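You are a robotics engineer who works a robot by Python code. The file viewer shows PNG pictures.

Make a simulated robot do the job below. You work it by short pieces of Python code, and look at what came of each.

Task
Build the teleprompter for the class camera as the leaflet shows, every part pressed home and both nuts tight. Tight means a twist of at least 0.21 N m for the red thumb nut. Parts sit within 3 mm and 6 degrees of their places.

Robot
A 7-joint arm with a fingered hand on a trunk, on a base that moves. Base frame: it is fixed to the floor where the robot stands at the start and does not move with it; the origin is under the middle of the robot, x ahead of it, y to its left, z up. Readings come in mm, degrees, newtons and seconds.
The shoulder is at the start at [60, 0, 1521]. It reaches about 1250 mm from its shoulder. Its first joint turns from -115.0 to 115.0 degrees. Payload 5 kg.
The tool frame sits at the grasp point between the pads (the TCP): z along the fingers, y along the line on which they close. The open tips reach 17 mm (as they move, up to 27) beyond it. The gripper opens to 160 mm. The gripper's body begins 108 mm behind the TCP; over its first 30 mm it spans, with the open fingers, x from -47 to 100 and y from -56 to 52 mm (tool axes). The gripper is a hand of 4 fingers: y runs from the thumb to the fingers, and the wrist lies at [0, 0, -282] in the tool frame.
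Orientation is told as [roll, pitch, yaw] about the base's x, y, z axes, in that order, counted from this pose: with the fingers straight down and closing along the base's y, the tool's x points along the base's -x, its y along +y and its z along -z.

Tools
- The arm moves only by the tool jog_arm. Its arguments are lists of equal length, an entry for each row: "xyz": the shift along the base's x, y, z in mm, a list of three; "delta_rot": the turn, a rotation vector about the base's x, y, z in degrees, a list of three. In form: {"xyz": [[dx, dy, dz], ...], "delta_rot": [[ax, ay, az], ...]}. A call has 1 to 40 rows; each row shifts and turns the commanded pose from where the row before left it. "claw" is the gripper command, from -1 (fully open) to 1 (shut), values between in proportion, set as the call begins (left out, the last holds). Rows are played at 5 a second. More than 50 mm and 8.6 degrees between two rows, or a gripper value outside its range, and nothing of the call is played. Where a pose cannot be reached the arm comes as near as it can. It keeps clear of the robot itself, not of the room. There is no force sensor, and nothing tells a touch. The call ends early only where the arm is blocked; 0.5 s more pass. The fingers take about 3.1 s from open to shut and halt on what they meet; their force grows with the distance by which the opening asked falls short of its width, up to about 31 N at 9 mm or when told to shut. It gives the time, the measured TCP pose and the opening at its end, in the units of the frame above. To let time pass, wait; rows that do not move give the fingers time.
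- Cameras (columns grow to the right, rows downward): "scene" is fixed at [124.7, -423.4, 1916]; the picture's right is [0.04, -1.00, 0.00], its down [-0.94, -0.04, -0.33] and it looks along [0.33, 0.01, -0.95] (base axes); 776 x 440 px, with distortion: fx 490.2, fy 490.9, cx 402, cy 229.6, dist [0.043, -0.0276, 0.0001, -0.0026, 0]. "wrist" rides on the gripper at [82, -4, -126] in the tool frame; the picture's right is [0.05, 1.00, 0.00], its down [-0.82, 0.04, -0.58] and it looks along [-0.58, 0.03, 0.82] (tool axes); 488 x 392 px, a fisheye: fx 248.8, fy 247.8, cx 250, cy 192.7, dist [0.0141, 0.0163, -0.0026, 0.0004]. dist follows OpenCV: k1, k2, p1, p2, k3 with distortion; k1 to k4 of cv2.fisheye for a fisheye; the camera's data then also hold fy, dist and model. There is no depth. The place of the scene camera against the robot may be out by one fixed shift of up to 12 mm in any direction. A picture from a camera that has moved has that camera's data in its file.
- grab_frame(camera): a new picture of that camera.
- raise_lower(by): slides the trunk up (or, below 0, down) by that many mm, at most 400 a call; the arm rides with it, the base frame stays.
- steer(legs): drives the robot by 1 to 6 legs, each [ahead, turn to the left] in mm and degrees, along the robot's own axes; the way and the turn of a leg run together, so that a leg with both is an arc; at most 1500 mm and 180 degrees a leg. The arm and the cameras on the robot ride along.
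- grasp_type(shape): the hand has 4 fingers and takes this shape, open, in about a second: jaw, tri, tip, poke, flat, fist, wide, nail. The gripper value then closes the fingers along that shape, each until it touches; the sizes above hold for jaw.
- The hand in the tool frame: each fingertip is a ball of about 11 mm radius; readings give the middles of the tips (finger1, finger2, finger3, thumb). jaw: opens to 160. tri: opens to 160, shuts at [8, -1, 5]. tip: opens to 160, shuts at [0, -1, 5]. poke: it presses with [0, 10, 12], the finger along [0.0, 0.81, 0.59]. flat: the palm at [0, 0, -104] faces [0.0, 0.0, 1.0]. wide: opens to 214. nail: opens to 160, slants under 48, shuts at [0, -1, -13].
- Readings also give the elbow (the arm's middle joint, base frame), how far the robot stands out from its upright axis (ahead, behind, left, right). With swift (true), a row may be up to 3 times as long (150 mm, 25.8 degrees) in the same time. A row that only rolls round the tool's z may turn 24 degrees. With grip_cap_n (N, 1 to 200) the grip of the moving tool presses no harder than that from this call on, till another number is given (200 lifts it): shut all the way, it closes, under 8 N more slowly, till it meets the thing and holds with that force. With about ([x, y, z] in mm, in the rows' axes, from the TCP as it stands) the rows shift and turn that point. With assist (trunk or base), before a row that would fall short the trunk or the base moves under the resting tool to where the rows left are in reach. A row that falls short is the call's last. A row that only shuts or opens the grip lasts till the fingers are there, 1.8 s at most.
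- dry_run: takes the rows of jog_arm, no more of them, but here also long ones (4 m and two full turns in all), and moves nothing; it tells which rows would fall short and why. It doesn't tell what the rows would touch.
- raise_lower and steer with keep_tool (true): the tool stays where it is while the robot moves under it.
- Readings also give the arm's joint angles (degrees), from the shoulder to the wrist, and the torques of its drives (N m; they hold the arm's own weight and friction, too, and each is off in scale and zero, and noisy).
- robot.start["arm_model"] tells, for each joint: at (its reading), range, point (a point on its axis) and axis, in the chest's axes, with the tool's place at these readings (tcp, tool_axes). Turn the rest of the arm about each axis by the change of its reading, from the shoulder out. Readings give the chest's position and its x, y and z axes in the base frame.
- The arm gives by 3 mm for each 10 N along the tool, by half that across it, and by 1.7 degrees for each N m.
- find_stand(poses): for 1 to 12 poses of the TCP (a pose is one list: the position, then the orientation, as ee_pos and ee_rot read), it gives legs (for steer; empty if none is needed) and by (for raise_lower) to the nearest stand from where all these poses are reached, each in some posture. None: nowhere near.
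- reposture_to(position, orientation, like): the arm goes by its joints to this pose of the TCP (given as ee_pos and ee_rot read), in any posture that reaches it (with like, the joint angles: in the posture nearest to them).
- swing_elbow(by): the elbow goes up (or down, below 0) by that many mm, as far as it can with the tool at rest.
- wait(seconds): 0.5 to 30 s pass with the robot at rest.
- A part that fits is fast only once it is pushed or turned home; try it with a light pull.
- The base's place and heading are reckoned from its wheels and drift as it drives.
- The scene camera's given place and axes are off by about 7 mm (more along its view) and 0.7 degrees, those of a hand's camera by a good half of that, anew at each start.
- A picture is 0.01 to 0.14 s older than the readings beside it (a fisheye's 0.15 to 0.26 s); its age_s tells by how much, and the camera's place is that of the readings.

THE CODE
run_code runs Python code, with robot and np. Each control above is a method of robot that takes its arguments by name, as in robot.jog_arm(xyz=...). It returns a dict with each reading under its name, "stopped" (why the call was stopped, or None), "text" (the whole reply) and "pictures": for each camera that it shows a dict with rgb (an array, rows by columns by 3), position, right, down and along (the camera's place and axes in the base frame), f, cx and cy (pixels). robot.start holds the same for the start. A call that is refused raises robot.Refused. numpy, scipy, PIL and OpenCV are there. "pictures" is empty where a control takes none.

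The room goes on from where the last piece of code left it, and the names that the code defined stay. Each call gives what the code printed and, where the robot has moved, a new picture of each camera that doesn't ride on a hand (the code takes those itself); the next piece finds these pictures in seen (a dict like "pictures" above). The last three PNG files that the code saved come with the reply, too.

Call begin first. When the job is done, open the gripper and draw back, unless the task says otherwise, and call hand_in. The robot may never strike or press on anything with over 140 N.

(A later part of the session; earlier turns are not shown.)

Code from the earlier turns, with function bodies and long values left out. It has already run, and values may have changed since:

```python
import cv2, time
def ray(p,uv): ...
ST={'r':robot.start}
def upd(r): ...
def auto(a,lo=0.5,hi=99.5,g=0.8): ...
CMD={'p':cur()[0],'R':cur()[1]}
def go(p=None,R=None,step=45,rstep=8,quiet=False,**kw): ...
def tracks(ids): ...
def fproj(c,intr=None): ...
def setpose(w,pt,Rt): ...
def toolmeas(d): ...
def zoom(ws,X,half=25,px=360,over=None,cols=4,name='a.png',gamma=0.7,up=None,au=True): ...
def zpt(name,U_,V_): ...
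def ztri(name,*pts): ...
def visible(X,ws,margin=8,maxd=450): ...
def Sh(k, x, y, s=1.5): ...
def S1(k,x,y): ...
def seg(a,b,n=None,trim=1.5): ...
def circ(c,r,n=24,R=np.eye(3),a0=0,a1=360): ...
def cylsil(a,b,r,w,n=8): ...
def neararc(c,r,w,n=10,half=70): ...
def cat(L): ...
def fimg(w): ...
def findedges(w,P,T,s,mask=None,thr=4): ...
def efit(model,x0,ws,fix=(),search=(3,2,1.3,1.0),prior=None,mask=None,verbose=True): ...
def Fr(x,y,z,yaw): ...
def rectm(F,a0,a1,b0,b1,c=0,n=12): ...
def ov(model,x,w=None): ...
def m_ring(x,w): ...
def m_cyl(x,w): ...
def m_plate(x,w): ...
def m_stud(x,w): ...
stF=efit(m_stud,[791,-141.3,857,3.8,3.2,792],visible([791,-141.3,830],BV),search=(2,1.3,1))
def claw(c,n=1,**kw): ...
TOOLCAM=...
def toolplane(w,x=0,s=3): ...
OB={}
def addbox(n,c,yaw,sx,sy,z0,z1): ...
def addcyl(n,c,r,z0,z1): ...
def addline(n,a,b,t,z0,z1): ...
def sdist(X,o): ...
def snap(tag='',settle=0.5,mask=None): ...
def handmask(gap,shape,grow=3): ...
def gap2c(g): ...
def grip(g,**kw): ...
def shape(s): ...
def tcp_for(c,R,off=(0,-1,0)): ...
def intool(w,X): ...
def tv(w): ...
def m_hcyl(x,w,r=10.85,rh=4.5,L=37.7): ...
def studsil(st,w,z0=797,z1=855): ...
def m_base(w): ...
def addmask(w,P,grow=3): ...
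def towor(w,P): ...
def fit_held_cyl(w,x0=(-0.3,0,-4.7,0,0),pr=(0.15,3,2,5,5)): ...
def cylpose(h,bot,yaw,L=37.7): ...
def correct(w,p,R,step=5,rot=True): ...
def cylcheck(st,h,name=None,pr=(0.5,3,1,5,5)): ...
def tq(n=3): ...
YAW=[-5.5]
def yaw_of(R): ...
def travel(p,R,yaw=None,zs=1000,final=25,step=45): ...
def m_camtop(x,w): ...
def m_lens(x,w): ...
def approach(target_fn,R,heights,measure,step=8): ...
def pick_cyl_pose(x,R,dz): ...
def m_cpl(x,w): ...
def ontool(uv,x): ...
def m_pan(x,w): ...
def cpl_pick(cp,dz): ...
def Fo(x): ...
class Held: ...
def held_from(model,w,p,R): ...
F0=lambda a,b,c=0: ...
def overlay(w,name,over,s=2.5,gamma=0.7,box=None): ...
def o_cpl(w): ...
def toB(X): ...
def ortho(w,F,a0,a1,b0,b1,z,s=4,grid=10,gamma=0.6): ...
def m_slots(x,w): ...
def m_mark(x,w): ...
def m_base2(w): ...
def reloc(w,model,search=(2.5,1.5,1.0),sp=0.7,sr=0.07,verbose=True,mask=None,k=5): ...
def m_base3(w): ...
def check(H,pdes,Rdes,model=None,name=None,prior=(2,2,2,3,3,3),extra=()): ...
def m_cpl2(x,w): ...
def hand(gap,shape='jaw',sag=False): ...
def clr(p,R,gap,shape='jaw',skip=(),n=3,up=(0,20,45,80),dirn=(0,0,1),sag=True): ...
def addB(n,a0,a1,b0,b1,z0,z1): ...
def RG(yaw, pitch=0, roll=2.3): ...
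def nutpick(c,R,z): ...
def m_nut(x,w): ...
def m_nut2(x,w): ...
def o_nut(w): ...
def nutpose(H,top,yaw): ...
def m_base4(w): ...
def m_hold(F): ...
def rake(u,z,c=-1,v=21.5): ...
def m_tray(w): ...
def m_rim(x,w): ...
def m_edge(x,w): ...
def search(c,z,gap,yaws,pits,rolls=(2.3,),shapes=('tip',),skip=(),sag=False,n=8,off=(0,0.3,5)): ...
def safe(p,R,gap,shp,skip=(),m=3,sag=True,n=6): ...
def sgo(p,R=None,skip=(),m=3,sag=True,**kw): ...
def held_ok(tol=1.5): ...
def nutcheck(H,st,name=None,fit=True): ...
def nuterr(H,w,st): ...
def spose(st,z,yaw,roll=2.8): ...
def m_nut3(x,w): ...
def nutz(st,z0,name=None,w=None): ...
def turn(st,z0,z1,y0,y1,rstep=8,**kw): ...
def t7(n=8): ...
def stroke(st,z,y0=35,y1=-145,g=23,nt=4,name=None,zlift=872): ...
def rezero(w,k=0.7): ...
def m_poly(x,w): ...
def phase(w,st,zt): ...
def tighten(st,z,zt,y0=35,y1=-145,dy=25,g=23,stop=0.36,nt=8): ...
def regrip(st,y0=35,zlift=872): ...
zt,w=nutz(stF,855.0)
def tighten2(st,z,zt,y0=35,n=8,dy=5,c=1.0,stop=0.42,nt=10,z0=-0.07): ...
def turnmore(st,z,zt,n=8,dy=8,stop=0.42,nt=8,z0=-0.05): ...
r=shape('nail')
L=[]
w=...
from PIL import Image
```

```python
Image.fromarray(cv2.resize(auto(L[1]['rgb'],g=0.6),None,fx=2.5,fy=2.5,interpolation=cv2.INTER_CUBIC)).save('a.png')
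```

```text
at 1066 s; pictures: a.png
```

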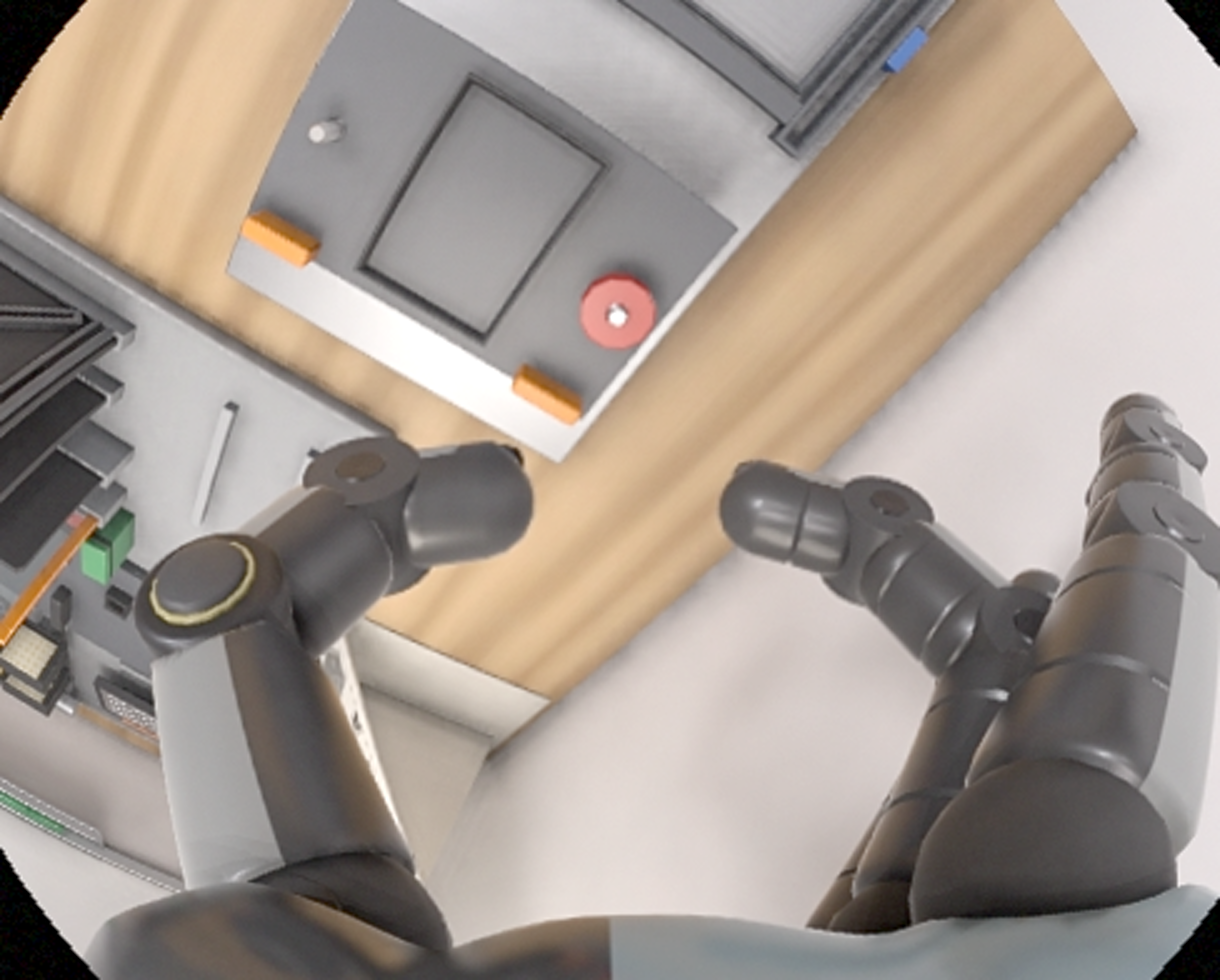

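```python
def onx(uv,x):
    d=ray(TOOLCAM,np.array(uv,float)); d=np.array(d).reshape(-1)[:3]; return TOOLCAM['position']+d*(x-TOOLCAM['position'][0])/d[0]
for n,uv,x in [('tDIP',(360,465),13),('tPIP',(200,580),15),('fDIP',(884,502),12),('fPIP',(1025,622),13),('tnail',(516,455),2),('fnail',(745,465),2)]:
    print(n,onx((np.array(uv)+0.5)/2.5-0.5,x))
print(L[1]['tips'])
```

```text
tDIP [ 13.   -55.88 -20.23]
tPIP [ 15.   -72.14 -59.3 ]
fDIP [ 12.    53.48 -22.91]
fPIP [ 13.    70.12 -58.68]
tnail [  2.   -26.56   3.01]
fnail [ 2.   28.89  3.67]
[[ 30.3 124.5 -15.8]
 [ -0.3  29.6 -12.3]
 [-29.7 121.6 -13. ]
 [ -0.1 -32.5 -14.2]]
at 1066 s; pictures: none, as the robot has not moved
```

```python
_hand0=hand
def hand(gap,shape='jaw',sag=False):
    if shape!='nail': return _hand0(gap,shape,sag)
    if gap>50: return _hand0(gap,'tip',sag)
    S=[]; g=gap/2
    def chain(P,Rr,x):
        for i in range(len(P)-1):
            for t in np.linspace(0,1,5): S.append([x,*(np.array(P[i])*(1-t)+np.array(P[i+1])*t),Rr[i]*(1-t)+Rr[i+1]*t])
    chain([(-g-12.5,-14),(-g-36,-20),(-62-g/2,-59),(-36,-105)],[12,14,15.5,16],0)
    chain([(g+10,-12),(g+33.5,-23),(60+g/2,-59),(36,-105)],[11,12.5,13,14],0)
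    for x in(30,-30):
        chain([(123,-13),(104,-31),(75,-62),(36,-105)],[12,12,13,14],x)
        if sag:
            chain([(108,-2),(97,-24),(73,-60)],[11,12,13],x); chain([(95,4),(91,-19),(71,-57)],[11,12,13],x)
    for x in(-27,0,30,60,80):
        for y in(-35,0,31):
            for z in(-128,-150): S.append([x,y if x<50 else y*0.4,z,21])
    for z in range(-180,-290,-25): S.append([0,0,z,55])
    return np.array(S)
res=[]
for x in range(425,500,10):
  for y in range(-490,-450,5):
    c=np.array([[x,y,792.]])
    if sdist(c,OB['lid'])[0]<17 or sdist(c,OB['ghold'])[0]<17: continue
    for yaw in range(-296,-250,5):
        for pit in (-15,-10,-5):
            R=RG(yaw,pit,2.5); p=np.array([x,y,797.5])-R@[0,-1.5,-13]
            cc=clr(p,R,40,'nail',skip=('table','nut2'),n=2,up=(0,30),sag=False); res.append((cc[0][0],x,y,yaw,pit,cc))
res.sort(key=lambda r:-r[0]); print(*res[:15],sep='\n')
print(*[r for r in res if r[1]>=475][:4],sep='\n')
print(OB['table'])
```

```text
(4.4, 445, -475, -271, -5, [(4.4, 'cap'), (4.8, 'peg2')])
(3.3, 435, -475, -271, -15, [(3.3, 'cap'), (3.7, 'peg2')])
(3.1, 435, -470, -266, -15, [(3.1, 'peg2'), (3.4, 'cap')])
(3.0, 435, -475, -271, -10, [(3.0, 'peg2'), (5.1, 'cap')])
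(2.6, 445, -475, -276, -15, [(2.6, 'cap'), (2.7, 'peg2')])
(2.5, 435, -475, -266, -5, [(2.5, 'cap'), (2.5, 'lid')])
(2.5, 435, -465, -261, -15, [(2.5, 'peg2'), (3.8, 'cap')])
(2.5, 445, -475, -271, -10, [(2.5, 'cap'), (5.0, 'lid')])
(2.4, 435, -475, -271, -5, [(2.4, 'peg2'), (5.2, 'lid')])
(2.4, 435, -470, -266, -10, [(2.4, 'peg2'), (5.1, 'cap')])
(2.2, 445, -475, -276, -10, [(2.2, 'peg2'), (4.5, 'cap')])
(2.1, 445, -475, -266, -5, [(2.1, 'lid'), (2.9, 'glass')])
(2.0, 425, -475, -271, -15, [(2.0, 'peg2'), (2.3, 'cap')])
(2.0, 445, -470, -271, -10, [(2.0, 'peg2'), (2.3, 'cap')])
(1.7, 425, -475, -271, -10, [(1.7, 'peg2'), (4.2, 'cap')])
(-10.2, 475, -460, -251, -15, [(-10.2, 'ghold'), (-9.4, 'battery')])
(-10.2, 485, -485, -286, -15, [(-10.2, 'ghold'), (-8.1, 'rim2')])
(-10.4, 475, -480, -281, -10, [(-10.4, 'rim2'), (-9.4, 'cap')])
(-10.4, 475, -480, -281, -5, [(-10.4, 'battery'), (-7.7, 'rim2')])
(array([ 660. , -380. ,  742.5]), array([[ 0.99,  0.11,  0.  ],
       [-0.11,  0.99, -0.  ],
       [-0.  ,  0.  ,  1.  ]]), array([330. , 540. ,  42.5]))
at 1066 s; pictures: none, as the robot has not moved
```

```python
def thpose(c,z,yaw,pit,roll=-3,inw=5.0):
    R=RG(yaw,pit,roll); yv=R@[0,1,0]; yv[2]=0; yv/=np.linalg.norm(yv)
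    return np.array([c[0],c[1],z])+inw*yv-R@[0,-12.5,4],R
for yaw in(-261,-271,-281):
  for pit in(-8,-12,-16):
    print(yaw,pit,[clr(*thpose(c,813,yaw,pit),0,'tip',skip=('nut2',),n=2,sag=False) for c in((503,-472),(475,-474),(445,-476))])
shape('tip'); claw(gap2c(50),2); upd(robot.wait(seconds=1))
p,R=thpose((503,-472),813,-271,-12)
travel(p+[0,0,150],R,yaw=-271,zs=1010); w1=snap(); reloc(w1,m_tray)
sgo(p+[0,-5,70],R,step=20); w2=snap(); reloc(w2,m_tray)
n2=efit(m_nut,[502.9,-471.8,799,14.6,4.1],[w1,w2],fix=(2,))
overlay(w2,'a.png',[l[0] for l in m_tray(w2)+m_nut(n2,w2)])
```

```text
-261 -8 [[(-0.2, 'cap'), (9.5, 'glass')], [(10.7, 'rim2'), (12.1, 'lid')], [(7.2, 'lid'), (13.8, 'table')]]
-261 -12 [[(-1.0, 'cap'), (9.0, 'battery')], [(8.5, 'rim2'), (11.8, 'cap')], [(7.4, 'lid'), (13.9, 'table')]]
-261 -16 [[(-1.6, 'cap'), (8.4, 'battery')], [(6.3, 'rim2'), (11.0, 'cap')], [(7.6, 'lid'), (13.9, 'table')]]
-271 -8 [[(-5.4, 'cap'), (8.7, 'ghold')], [(10.4, 'cap'), (13.3, 'rim2')], [(10.8, 'lid'), (13.8, 'table')]]
-271 -12 [[(-7.6, 'cap'), (9.7, 'battery')], [(8.9, 'cap'), (11.3, 'rim2')], [(11.0, 'lid'), (13.9, 'table')]]
-271 -16 [[(-9.8, 'cap'), (9.0, 'rim2')], [(7.5, 'cap'), (9.4, 'rim2')], [(11.3, 'lid'), (13.9, 'table')]]
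-281 -8 [[(-12.4, 'glass'), (-8.0, 'ghold')], [(-1.6, 'glass'), (10.9, 'ghold')], [(9.9, 'glass'), (13.8, 'table')]]
-281 -12 [[(-11.3, 'glass'), (-6.1, 'ghold')], [(1.8, 'glass'), (12.4, 'ghold')], [(13.9, 'table'), (14.4, 'lid')]]
-281 -16 [[(-9.8, 'glass'), (-4.2, 'ghold')], [(4.6, 'glass'), (12.8, 'rim2')], [(13.9, 'table'), (14.4, 'lid')]]
t 1078.5 pos [483.1, -471.6, 964.9] rot [-3.0, -11.9, 89.6] gap 50.4 stop None q [-14.6, 43.5, -29.4, 113.7, 47.0, 43.9, 97.6] elb [376.8, -267.0, 1607.8]
reloc [-0.4   0.07  0.05 -0.    0.   -0.  ] mad 0.13 n 66 true-cmd [-2.34  2.11 -1.59] [-0.21 -0.09  0.58]
clear (9.1, 'glass') t 1080.6 pos [484.6, -477.0, 885.0] rot [-3.2, -11.9, 89.6] gap 50.4 stop None q [-10.4, 51.0, -24.2, 111.6, 52.3, 38.6, 92.6] elb [404.5, -304.1, 1557.0]
reloc [-0.81  0.29 -0.27 -0.    0.01  0.  ] mad 0.25 n 51 true-cmd [-1.41  1.57 -1.28] [-0.19 -0.12  0.6 ]
[ 501.99 -471.78  799.     14.53    3.99] mad 0.13 n 84 sd [0.07 0.08 0.06 0.09]
at 1081 s; pictures: scene, a.png
```

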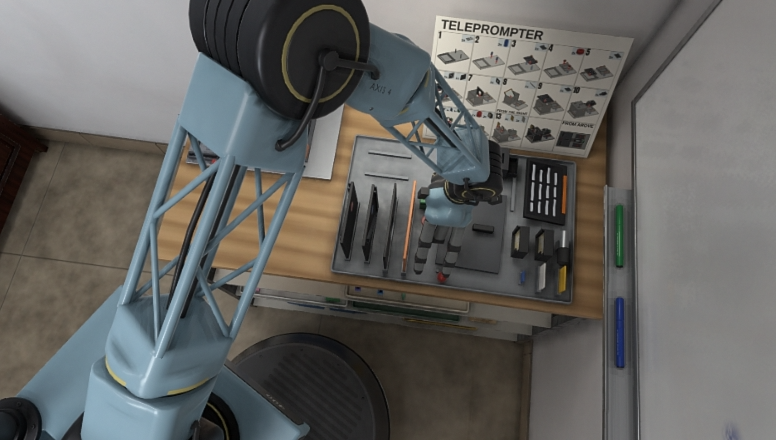

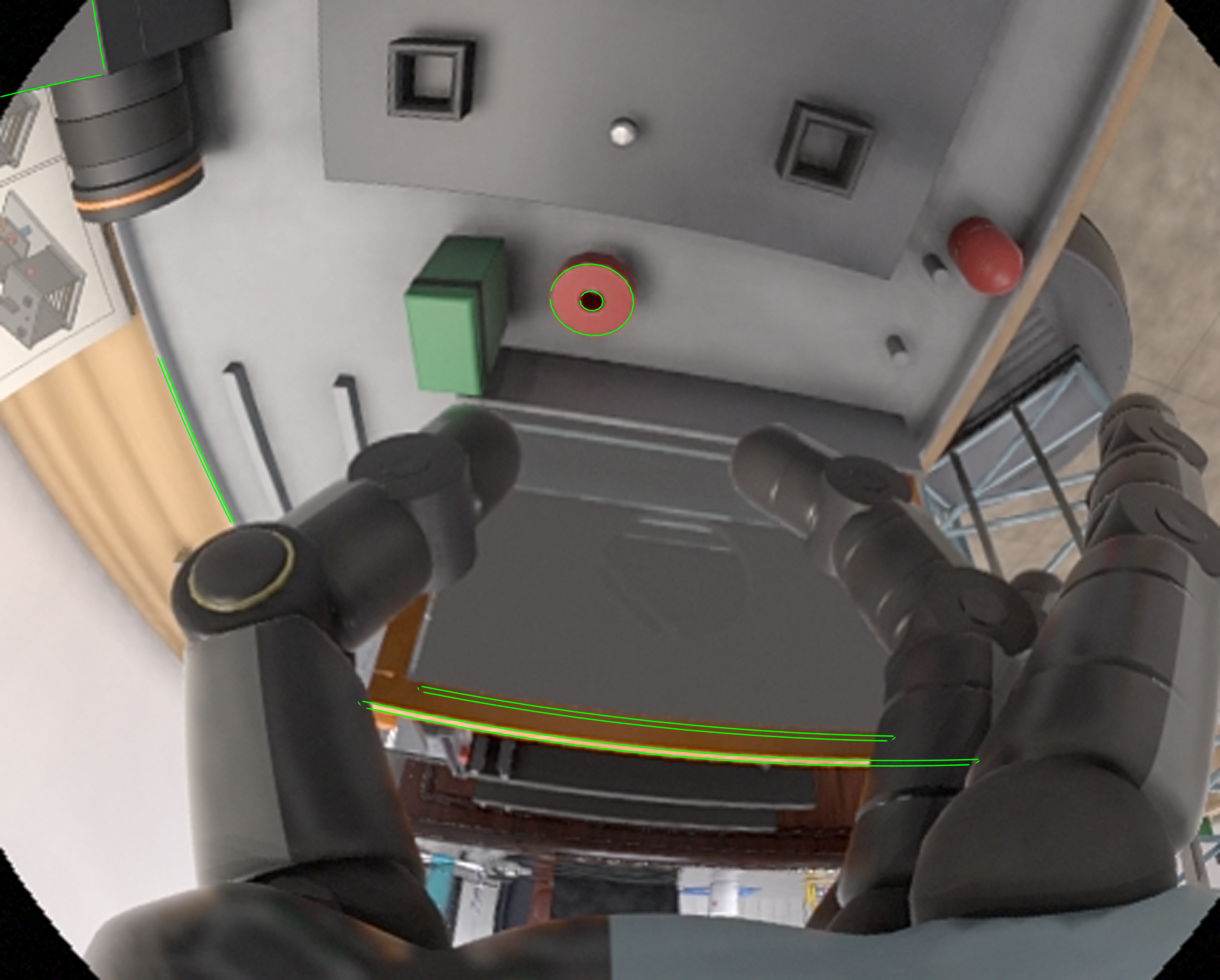

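```python
def thpose(c,z,yaw,pit,roll=-3,inw=5.0,g=2):
    R=RG(yaw,pit,roll); yv=R@[0,1,0]; yv[2]=0; yv/=np.linalg.norm(yv)
    return np.array([c[0],c[1],z])+inw*yv-R@[0,-12.5-g,4],R
for yaw in(-266,-271):
  for roll in(3,6,9):
    print(yaw,roll,[clr(*thpose(c,812,yaw,-9,roll),4,'tip',skip=('nut2',),n=2,sag=False) for c in((502,-472),(475,-474),(445,-476))])
for yaw in (-266,-271,-276):
  for pit in (-2,-5,-8):
    R=RG(yaw,pit,2.5); print(yaw,pit,[clr(nutpick(c,R,799.5),R,38,'tip',skip=('nut2','table'),n=2,sag=False,up=(0,20,50)) for c in((445,-470),(445,-477),(435,-476),(455,-478))])
```

```text
-266 3 [[(6.2, 'battery'), (7.3, 'cap')], [(13.7, 'glass'), (13.9, 'lid')], [(9.1, 'lid'), (15.0, 'table')]]
-266 6 [[(4.1, 'battery'), (7.1, 'glass')], [(11.9, 'glass'), (14.5, 'lid')], [(9.9, 'lid'), (15.0, 'table')]]
-266 9 [[(1.9, 'battery'), (5.2, 'glass')], [(10.0, 'glass'), (15.0, 'table')], [(10.8, 'lid'), (15.0, 'table')]]
-271 3 [[(6.4, 'battery'), (7.2, 'cap')], [(15.0, 'table'), (15.5, 'glass')], [(11.1, 'lid'), (15.0, 'table')]]
-271 6 [[(4.2, 'battery'), (9.5, 'glass')], [(14.2, 'glass'), (15.0, 'table')], [(11.8, 'lid'), (15.0, 'table')]]
-271 9 [[(2.0, 'battery'), (8.1, 'glass')], [(12.9, 'glass'), (15.0, 'table')], [(12.6, 'lid'), (15.0, 'table')]]
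-266 -2 [[(-7.9, 'glass'), (9.6, 'lid')], [(-0.9, 'glass'), (2.8, 'lid')], [(-0.8, 'glass'), (2.3, 'lid')], [(-1.0, 'glass'), (3.2, 'lid')]]
-266 -5 [[(-1.0, 'glass'), (9.5, 'lid')], [(2.8, 'lid'), (5.9, 'glass')], [(2.3, 'lid'), (6.0, 'glass')], [(3.2, 'lid'), (5.8, 'glass')]]
-266 -8 [[(5.8, 'glass'), (9.2, 'lid')], [(2.8, 'lid'), (12.8, 'glass')], [(2.3, 'lid'), (9.1, 'cap')], [(3.2, 'lid'), (9.2, 'battery')]]
-271 -2 [[(-4.6, 'glass'), (12.1, 'lid')], [(2.4, 'glass'), (5.2, 'lid')], [(2.5, 'glass'), (4.8, 'lid')], [(2.3, 'glass'), (5.7, 'lid')]]
-271 -5 [[(2.3, 'glass'), (12.1, 'lid')], [(5.2, 'lid'), (9.3, 'glass')], [(4.8, 'lid'), (9.4, 'glass')], [(5.7, 'lid'), (9.2, 'glass')]]
-271 -8 [[(9.3, 'glass'), (11.9, 'lid')], [(5.2, 'lid'), (16.2, 'glass')], [(4.8, 'lid'), (10.7, 'peg2')], [(5.7, 'lid'), (9.3, 'battery')]]
-276 -2 [[(-1.1, 'glass'), (12.6, 'peg2')], [(5.8, 'glass'), (7.7, 'lid')], [(5.9, 'glass'), (7.3, 'lid')], [(5.7, 'glass'), (8.2, 'lid')]]
-276 -5 [[(5.8, 'glass'), (12.7, 'peg2')], [(7.7, 'lid'), (12.8, 'glass')], [(7.3, 'lid'), (8.4, 'peg2')], [(8.2, 'lid'), (9.9, 'battery')]]
-276 -8 [[(9.4, 'glass'), (12.9, 'peg2')], [(7.7, 'lid'), (15.7, 'peg2')], [(7.3, 'lid'), (8.7, 'peg2')], [(8.1, 'lid'), (9.9, 'battery')]]
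at 1081 s; pictures: none, as the robot has not moved
```

```python
claw(gap2c(4),2); upd(robot.wait(seconds=1)); rezero(w2)
p,R=thpose(n2[:2],835,-271,-9,3); sgo(p,R,step=15); w=snap(); reloc(w,m_tray); rezero(w)
p,R=thpose(n2[:2],819,-271,-9,3); sgo(p,R,step=6,skip=('nut2',)); w3=snap(); reloc(w3,m_tray)
print('thumb',towor(w3,w3['tips'][3]),'fing',towor(w3,w3['tips'][1]),'idle',towor(w3,w3['tips'][0]))
overlay(w3,'a.png',[l[0] for l in m_tray(w3)+m_nut(n2,w3)])
```

```text
clear (9.0, 'glass') t 1086.0 pos [482.6, -473.4, 839.4] rot [2.9, -9.0, 89.4] gap 4.2 stop None q [-14.9, 56.7, -26.2, 108.9, 50.0, 36.7, 98.0] elb [444.4, -286.3, 1515.3]
reloc [-0.49  0.12 -0.39 -0.    0.01  0.  ] mad 0.21 n 50 true-cmd [ 0.05  0.07 -0.45] [-0.07 -0.16  0.37]
Traceback (most recent call last):
  File "code127", line 3, in <module>
    p,R=thpose(n2[:2],819,-271,-9,3); sgo(p,R,step=6,skip=('nut2',)); w3=snap(); reloc(w3,m_tray)
                                      ~~~^^^^^^^^^^^^^^^^^^^^^^^^^^^
  File "code103", line 10, in sgo
    print('clear',safe(p,R,r['finger_gap'],r['shape'],skip,m,sag,n=10),end=' '); return go(p,R,**kw)
                  ~~~~^^^^^^^^^^^^^^^^^^^^^^^^^^^^^^^^^^^^^^^^^^^^^^^^
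  File "code103", line 6, in safe
    if worst[0]<m: raise RuntimeError('too close %s'%(worst,))
                   ^^^^^^^^^^^^^^^^^^^^^^^^^^^^^^^^^^^^^^^^^^^
RuntimeError: too close (-0.1, 'cap')
at 1086 s; pictures: scene
```

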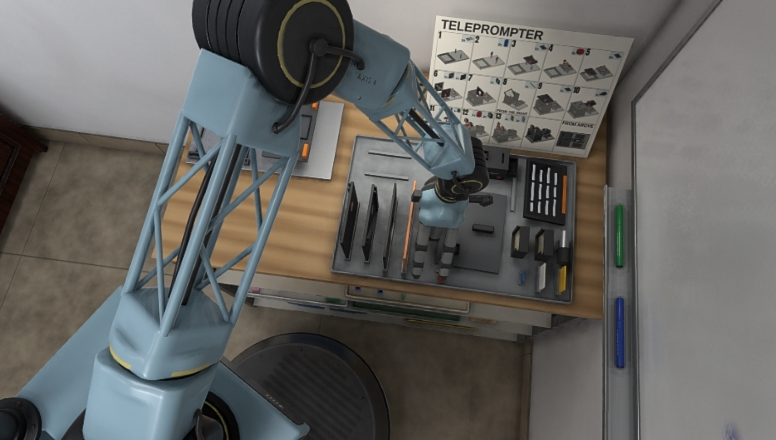

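```python
print(ST['r']['fingertips']); assert ST['r']['fingertips'][0][1]>118
p,R=thpose(n2[:2],819,-271,-9,3); sgo(p,R,step=6,skip=('nut2',),sag=False); w3=snap(); reloc(w3,m_tray)
print('thumb',towor(w3,w3['tips'][3]),'fing',towor(w3,w3['tips'][1]),'idle',towor(w3,w3['tips'][0]))
overlay(w3,'a.png',[l[0] for l in m_tray(w3)+m_nut(n2,w3)])
```

```text
[[29.7, 122.4, -12.9], [0.1, 12.1, 6.2], [-30.3, 125.4, -15.1], [0.8, -15.0, 4.0]]
clear (10.9, 'battery') t 1087.3 pos [484.7, -473.6, 823.7] rot [2.9, -9.0, 89.4] gap 4.2 stop None q [-14.2, 58.1, -25.3, 108.3, 50.7, 35.7, 97.4] elb [446.5, -287.8, 1503.0]
reloc [-0.26  0.03 -0.42 -0.    0.    0.  ] mad 0.22 n 40 true-cmd [0.79 0.31 0.04] [-0.06 -0.18  0.36]
thumb [ 498.28 -472.13  818.94] fing [ 471.12 -471.01  818.2 ] idle [ 361.54 -502.89  837.8 ]
at 1088 s; pictures: scene, a.png
```

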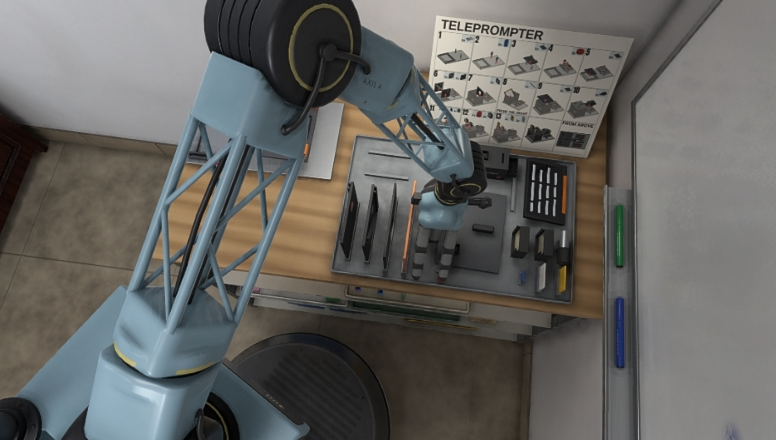

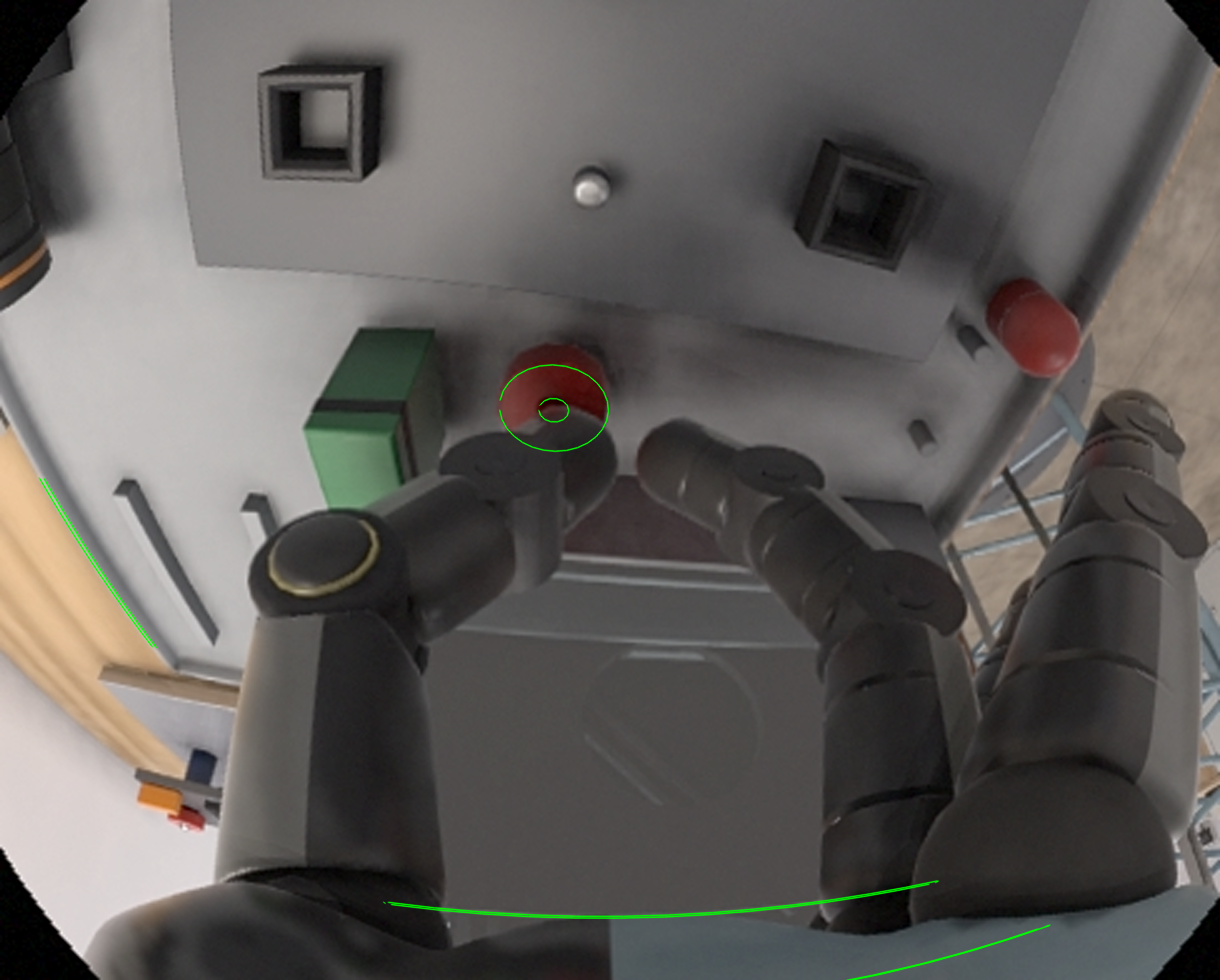

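```python
t0=tq(3)
go(CMD['p']+[-1,0,-6.5],step=2,quiet=True); w4=snap(); t1=tq(3); reloc(w4,m_tray); print('dtq',t1-t0,'thumb',towor(w4,w4['tips'][3]),w4['tips'][3])
go(CMD['p']+[-12,-1.2,0],step=3,quiet=True); w5=snap(); t1=tq(3); reloc(w5,m_tray); print('dtq',t1-t0,'thumb',towor(w5,w5['tips'][3]),w5['tips'][3])
zoom([w3,w4,w5],[496,-472,799],45,400,over=[l[0] for l in m_nut(n2,w3)],cols=3)
```

```text
reloc [ 0.27 -0.03  0.43 -0.   -0.   -0.  ] mad 0.11 n 20 true-cmd [ 1.63 -0.59  3.11] [-0.13 -0.41  0.43]
dtq [ 0.53  1.78  1.05  1.47 -0.19 -0.16 -0.05] thumb [ 498.14 -473.01  815.57] [  0.8 -15.    4. ]
reloc [ 0.11 -0.01  0.19 -0.   -0.    0.  ] mad 0.10 n 21 true-cmd [1.92 1.53 0.67] [-0.12 -0.24  0.31]
dtq [-0.06  0.19  0.91  0.4   0.    0.03 -0.14] thumb [ 488.32 -470.93  813.08] [ -0.4 -16.9   4.1]
at 1096 s; pictures: scene, a.png
```

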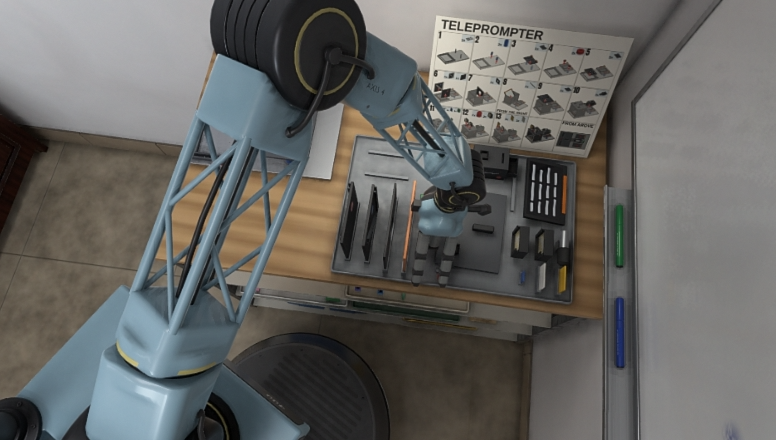

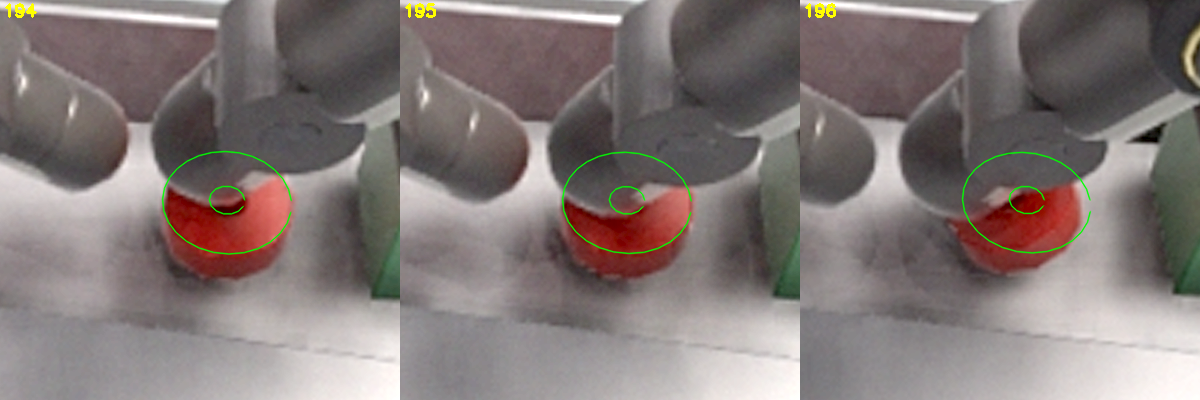

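```python
go(CMD['p']+[0,0,8],step=2,quiet=True); sgo(CMD['p']+[0,0,22],step=10,sag=False,skip=('nut2',)); w=snap(); reloc(w,m_tray)
n2=efit(m_nut,[499.5,-471.8,799,14.6,4.1],[w],fix=(2,3,4),search=(5,3,2,1))
zoom([w],n2[:3],45,600,over=[l[0] for l in m_nut(n2,w)])
```

```text
clear (16.9, 'glass') t 1098.4 pos [470.5, -473.9, 847.1] rot [2.8, -8.8, 89.4] gap 3.6 stop None q [-14.8, 55.5, -27.0, 110.6, 50.4, 36.7, 96.5] elb [438.6, -287.5, 1524.3]
reloc [-0.09  0.14  0.45  0.    0.    0.  ] mad 0.23 n 53 true-cmd [ 0.53  0.21 -0.35] [-0.09 -0.21  0.33]
[ 502.   -471.54  799.     14.6     4.1 ] mad 0.13 n 42 sd [0.07 0.07]
at 1099 s; pictures: scene, a.png
```

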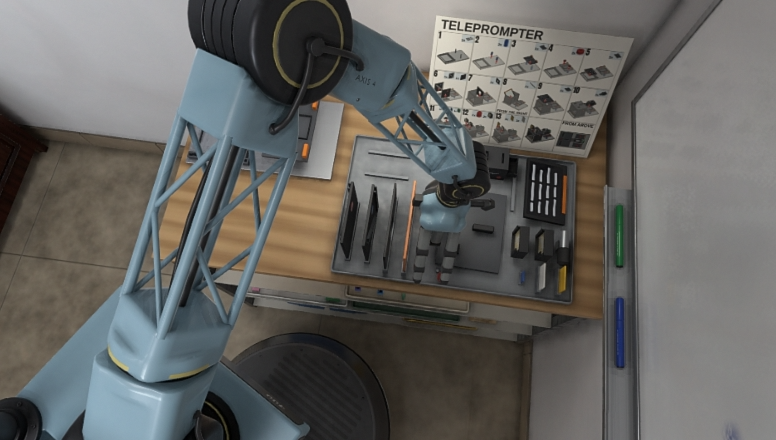

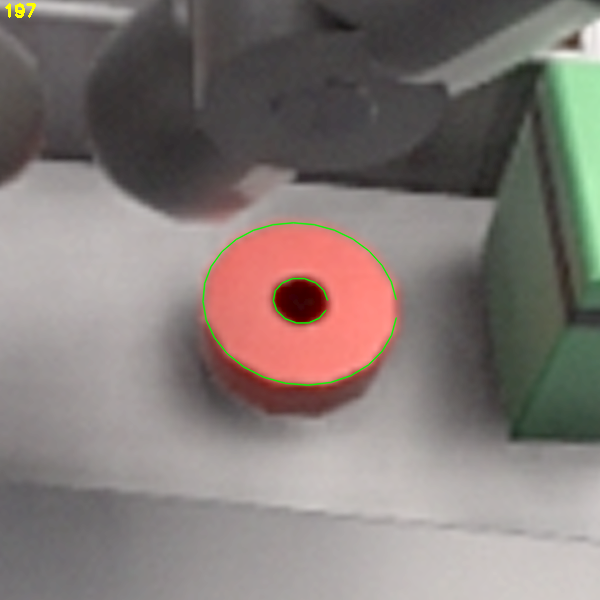

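```python
def thpose2(c,z,yaw=-273,pit=-9,roll=3):
    R=RG(yaw,pit,roll); return np.array([c[0],c[1],z])-R@[0,-92.5,4],R
for c in((508,-471.3),(480,-474),(453,-477)): print(clr(*thpose2(c,810),160,'tip',skip=('nut2',),n=3,sag=False))
p,R=thpose2((508,-471.3),850); sgo(p,R,step=15,sag=False); YAW[0]=-273; claw(-1,2); upd(robot.wait(seconds=1.6)); w=snap(); reloc(w,m_tray); rezero(w); print(w['tips'])
sgo(*thpose2((508,-471.3),818),step=8,sag=False,skip=('nut2',)); w3=snap(); reloc(w3,m_tray)
print('thumb',towor(w3,w3['tips'][3]),'fing',towor(w3,w3['tips'][1]),'idle',towor(w3,w3['tips'][0]))
overlay(w3,'a.png',[l[0] for l in m_tray(w3)+m_nut(n2,w3)])
```

```text
[(13.0, 'table'), (15.4, 'glass'), (16.1, 'battery')]
[(13.0, 'table'), (18.6, 'lid'), (20.9, 'glass')]
[(12.6, 'lid'), (13.0, 'table'), (24.6, 'sockB')]
clear (16.4, 'glass') t 1100.3 pos [416.7, -468.8, 858.2] rot [2.9, -8.8, 87.4] gap 3.6 stop None q [-11.8, 52.1, -26.4, 117.5, 51.9, 33.2, 92.0] elb [416.4, -299.0, 1548.5]
reloc [ 0.7   0.08 -0.45 -0.   -0.    0.  ] mad 0.28 n 84 true-cmd [1.57 0.31 0.02] [-0.24  0.05  0.43]
[[ 29.7 122.4 -12.9]
 [  0.   91.    6.1]
 [-30.3 125.4 -15.1]
 [  0.2 -93.3   4.2]]
clear (15.7, 'battery') t 1106.7 pos [415.8, -468.5, 827.7] rot [3.0, -8.9, 87.5] gap 160.1 stop None q [-10.0, 55.3, -24.0, 116.2, 54.0, 30.9, 90.3] elb [422.7, -313.1, 1525.2]
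reloc [-0.07  0.01 -0.13 -0.    0.    0.  ] mad 0.10 n 25 true-cmd [-0.12  0.01  0.8 ] [-0.18  0.    0.38]
thumb [ 508.68 -470.9   818.54] fing [ 324.68 -463.48  826.21] idle [ 292.87 -494.57  842.02]
at 1107 s; pictures: scene, a.png
```

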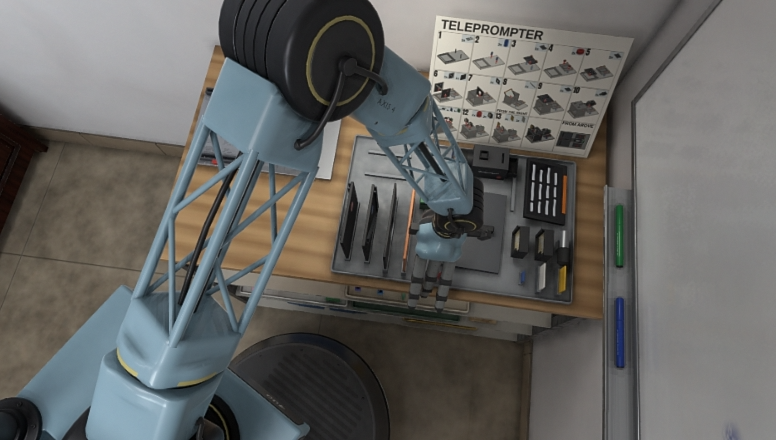

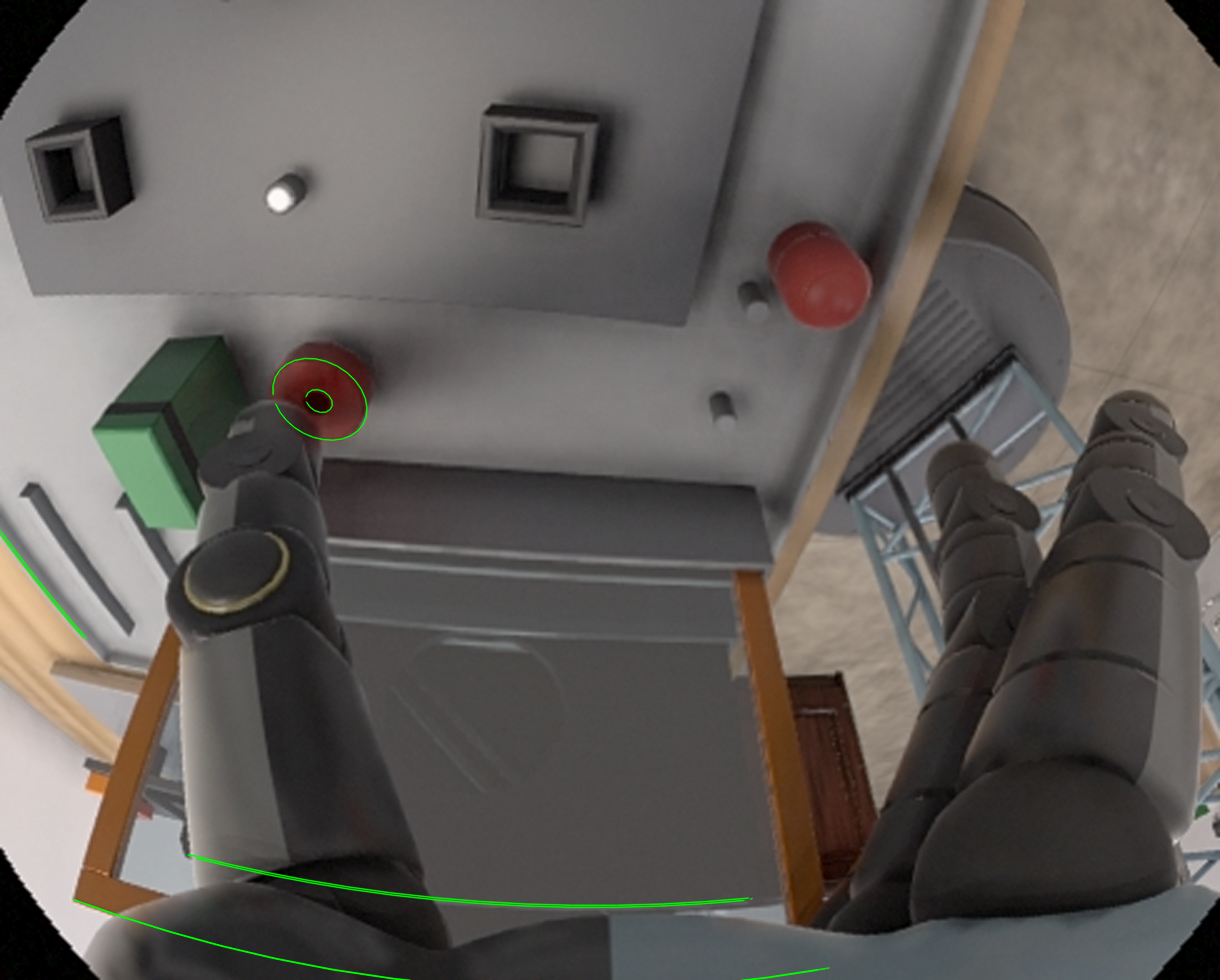

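```python
t0=tq(3)
go(CMD['p']+[-1,-0.5,-7.3],step=2,quiet=True); w4=snap(); t1=tq(3); reloc(w4,m_tray); print('dtq',t1-t0,'thumb',towor(w4,w4['tips'][3]),w4['tips'][3])
if (w4['tp']-w4['cmd_p'])[2]<1.6:
    go(CMD['p']+[0,0,-1.5],step=2,quiet=True); w4=snap(); t1=tq(3); reloc(w4,m_tray); print('dtq',t1-t0,'thumb',towor(w4,w4['tips'][3]),w4['tips'][3])
go(CMD['p']+[-10,-1.0,0],step=2.5,quiet=True); w5=snap(); t1=tq(3); reloc(w5,m_tray); print('dtq',t1-t0,'thumb',towor(w5,w5['tips'][3]),w5['tips'][3])
zoom([w3,w4,w5],[496,-472,799],45,400,over=[l[0] for l in m_nut(n2,w3)],cols=3)
```

```text
reloc [-0.19 -0.02 -1.29 -0.    0.01  0.  ] mad 0.13 n 40 true-cmd [0.25 1.21 1.06] [-0.24  0.03  0.37]
dtq [ 0.53  0.59  0.41  0.27 -0.06  0.06  0.22] thumb [ 508.05 -470.23  811.46] [  0.2 -93.3   4.2]
reloc [-0.03 -0.02 -0.4  -0.    0.    0.  ] mad 0.29 n 40 true-cmd [1.19 1.23 1.48] [-0.28 -0.07  0.37]
dtq [ 0.65  1.04  0.45  0.2  -0.03 -0.08  0.16] thumb [ 509.   -470.22  810.54] [  0.2 -93.3   4.2]
reloc [-0.09  0.   -0.93 -0.    0.    0.  ] mad 0.21 n 37 true-cmd [1.58 0.45 1.06] [-0.28 -0.17  0.38]
dtq [ 0.6   1.45 -0.11  0.62 -0.03  0.04  0.21] thumb [ 499.41 -471.97  810.27] [  0.2 -93.3   4.2]
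at 1118 s; pictures: scene, a.png
```

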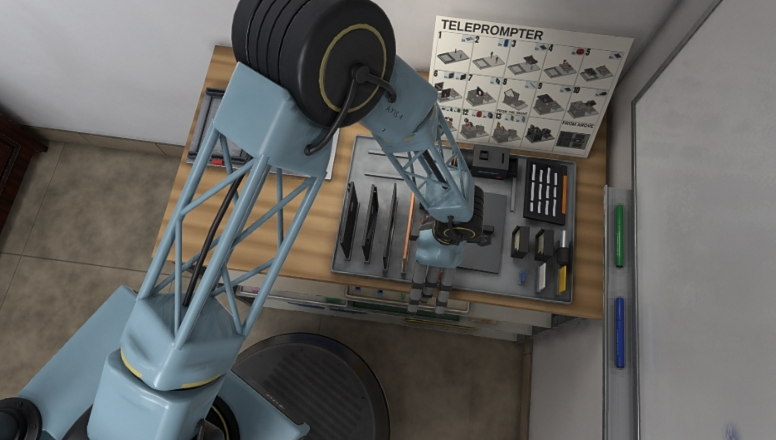

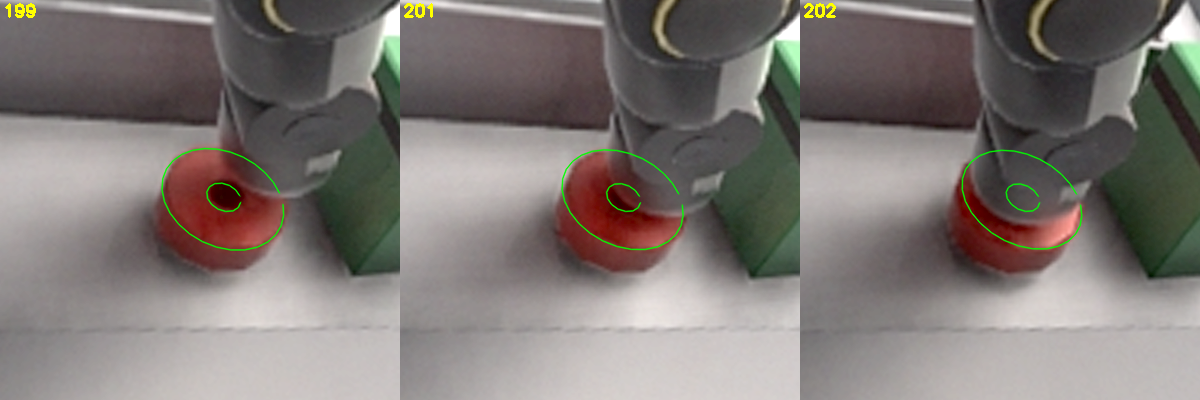

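```python
go(CMD['p']+[0,0,3],step=2,quiet=True); go(CMD['p']+[6,0.6,0],step=3,quiet=True)
L=[]
for dz in(-2,-1.5,-1.5,-1.5):
    go(CMD['p']+[0,0,dz],step=1.5,quiet=True); w=snap(); t1=tq(4); L.append(w)
    print('lag',w['tp']-w['cmd_p'],'ee',np.array(ST['r']['ee_pos'])-w['cmd_p'],'dtq',t1-t0,'thumb',towor(w,w['tips'][3]),w['tips'][3])
    if (t1-t0)[1]>3.5: break
zoom(L,[496,-472,799],45,330,over=[l[0] for l in m_nut(n2,w3)],cols=4)
```

```text
lag [-0.14  1.52  1.05] ee [0.31 0.86 1.47] dtq [ 0.14  0.61 -0.09  0.4  -0.02 -0.05  0.19] thumb [ 503.66 -470.32  810.98] [  0.2 -93.3   4.2]
lag [0.69 0.7  0.42] ee [ 0.41 -0.34 -0.33] dtq [ 0.1   1.25  1.   -0.28  0.05  0.04  0.21] thumb [ 504.52 -471.16  809.19] [  0.2 -93.3   4.2]
lag [1.17 0.24 1.56] ee [ 1.61 -1.24  1.57] dtq [ 0.22  1.16  0.62  0.17  0.07 -0.09  0.22] thumb [ 505.03 -471.5   809.15] [  0.2 -93.3   4.2]
lag [1.16 0.64 3.4 ] ee [1.41 0.26 2.77] dtq [-0.    2.67  0.64  0.53  0.07 -0.11  0.23] thumb [ 503.86 -470.78  809.45] [  0.1 -92.1   4.9]
at 1132 s; pictures: scene, a.png
```

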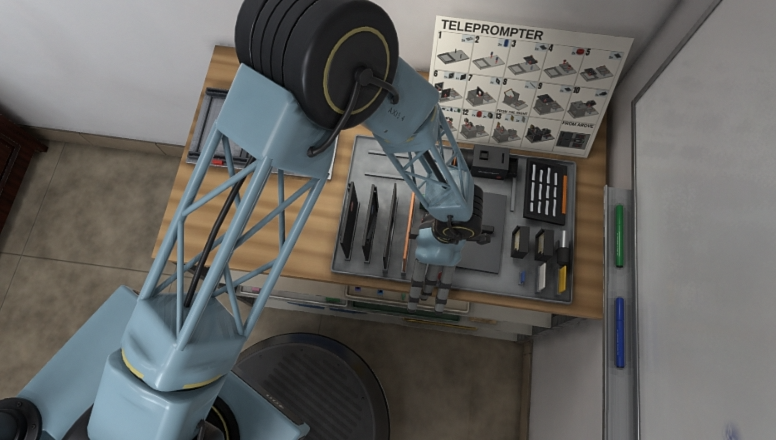

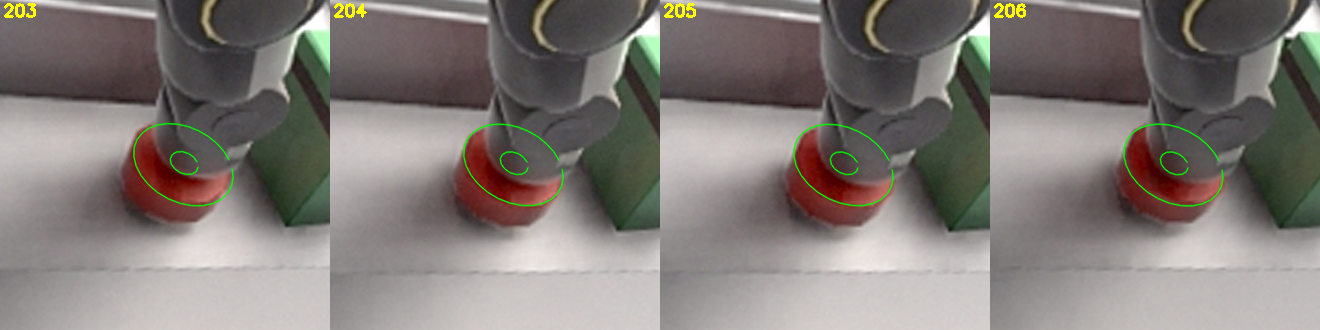

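```python
go(CMD['p']+[-12,-1.3,0.7],step=2.5,quiet=True); w5=snap(); t1=tq(3); print('lag',w5['tp']-w5['cmd_p'],'dtq',t1-t0,'thumb',towor(w5,w5['tips'][3]),w5['tips'][3])
zoom([L[-1],w5],[496,-472,799],45,500,over=[l[0] for l in m_nut(n2,w3)],cols=3)
```

```text
lag [ 2.05 -0.24  2.13] dtq [ 0.78  3.19  0.8   1.87 -0.17 -0.09  0.13] thumb [ 492.67 -473.11  809.51] [  0.3 -92.    4.2]
at 1136 s; pictures: scene, a.png
```

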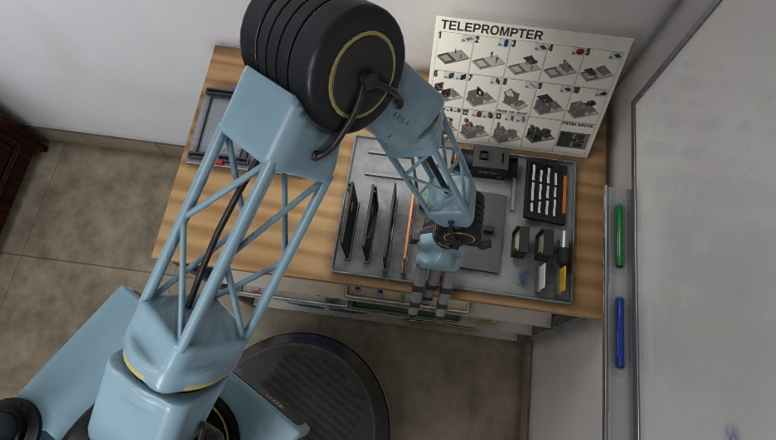

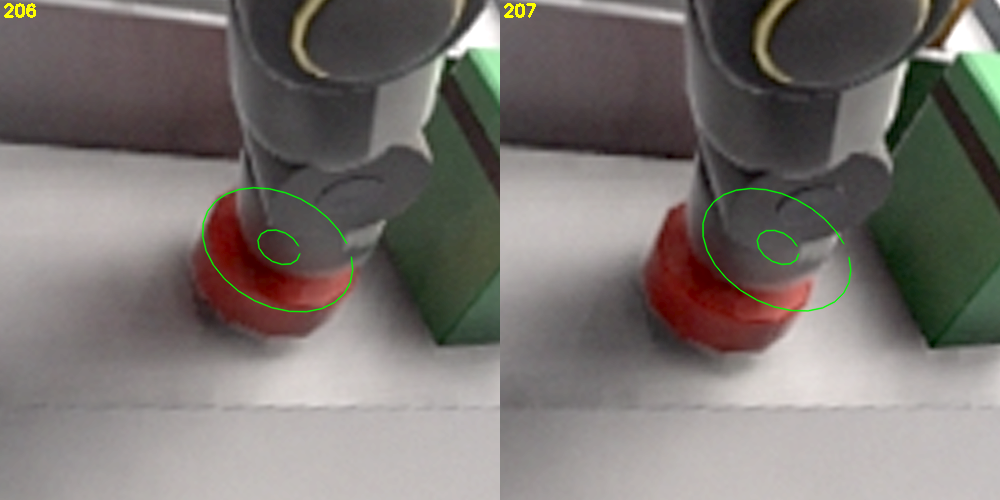

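```python
go(CMD['p']+[-22,-2.2,0],step=3,quiet=True); w5=snap(); print('lag',w5['tp']-w5['cmd_p'],'thumb',towor(w5,w5['tips'][3]))
go(CMD['p']+[-21,-1.6,0],step=3,quiet=True); w6=snap(); print('lag',w6['tp']-w6['cmd_p'],'thumb',towor(w6,w6['tips'][3]))
go(CMD['p']+[0,0,8],step=2,quiet=True); sgo(CMD['p']+[20,0,30],step=10,sag=False,skip=('nut2',)); w=snap(); reloc(w,m_tray)
th=towor(w6,w6['tips'][3])
n2=efit(m_nut,[th[0]-2,th[1],799,14.6,4.1],[w],fix=(2,3,4),search=(6,4,2,1))
zoom([w5,w6,w],[455,-476,799],60,400,over=[l[0] for l in m_nut(n2,w)])
```

```text
lag [ 0.46 -0.96  2.71] thumb [ 468.47 -475.04  809.27]
lag [0.59 1.23 1.19] thumb [ 448.44 -475.2   809.39]
clear (16.6, 'lid') t 1143.0 pos [375.5, -476.1, 854.7] rot [3.0, -8.8, 87.4] gap 159.7 stop None q [-7.5, 51.4, -25.0, 120.6, 52.7, 30.3, 87.0] elb [393.3, -322.9, 1551.9]
reloc [-0.61 -0.43  0.25  0.   -0.   -0.  ] mad 0.26 n 86 true-cmd [-1.26 -1.49  1.88] [-0.23  0.04  0.43]
[ 445.27 -476.75  799.     14.6     4.1 ] mad 0.19 n 41 sd [0.08 0.1 ]
at 1144 s; pictures: scene, a.png
```

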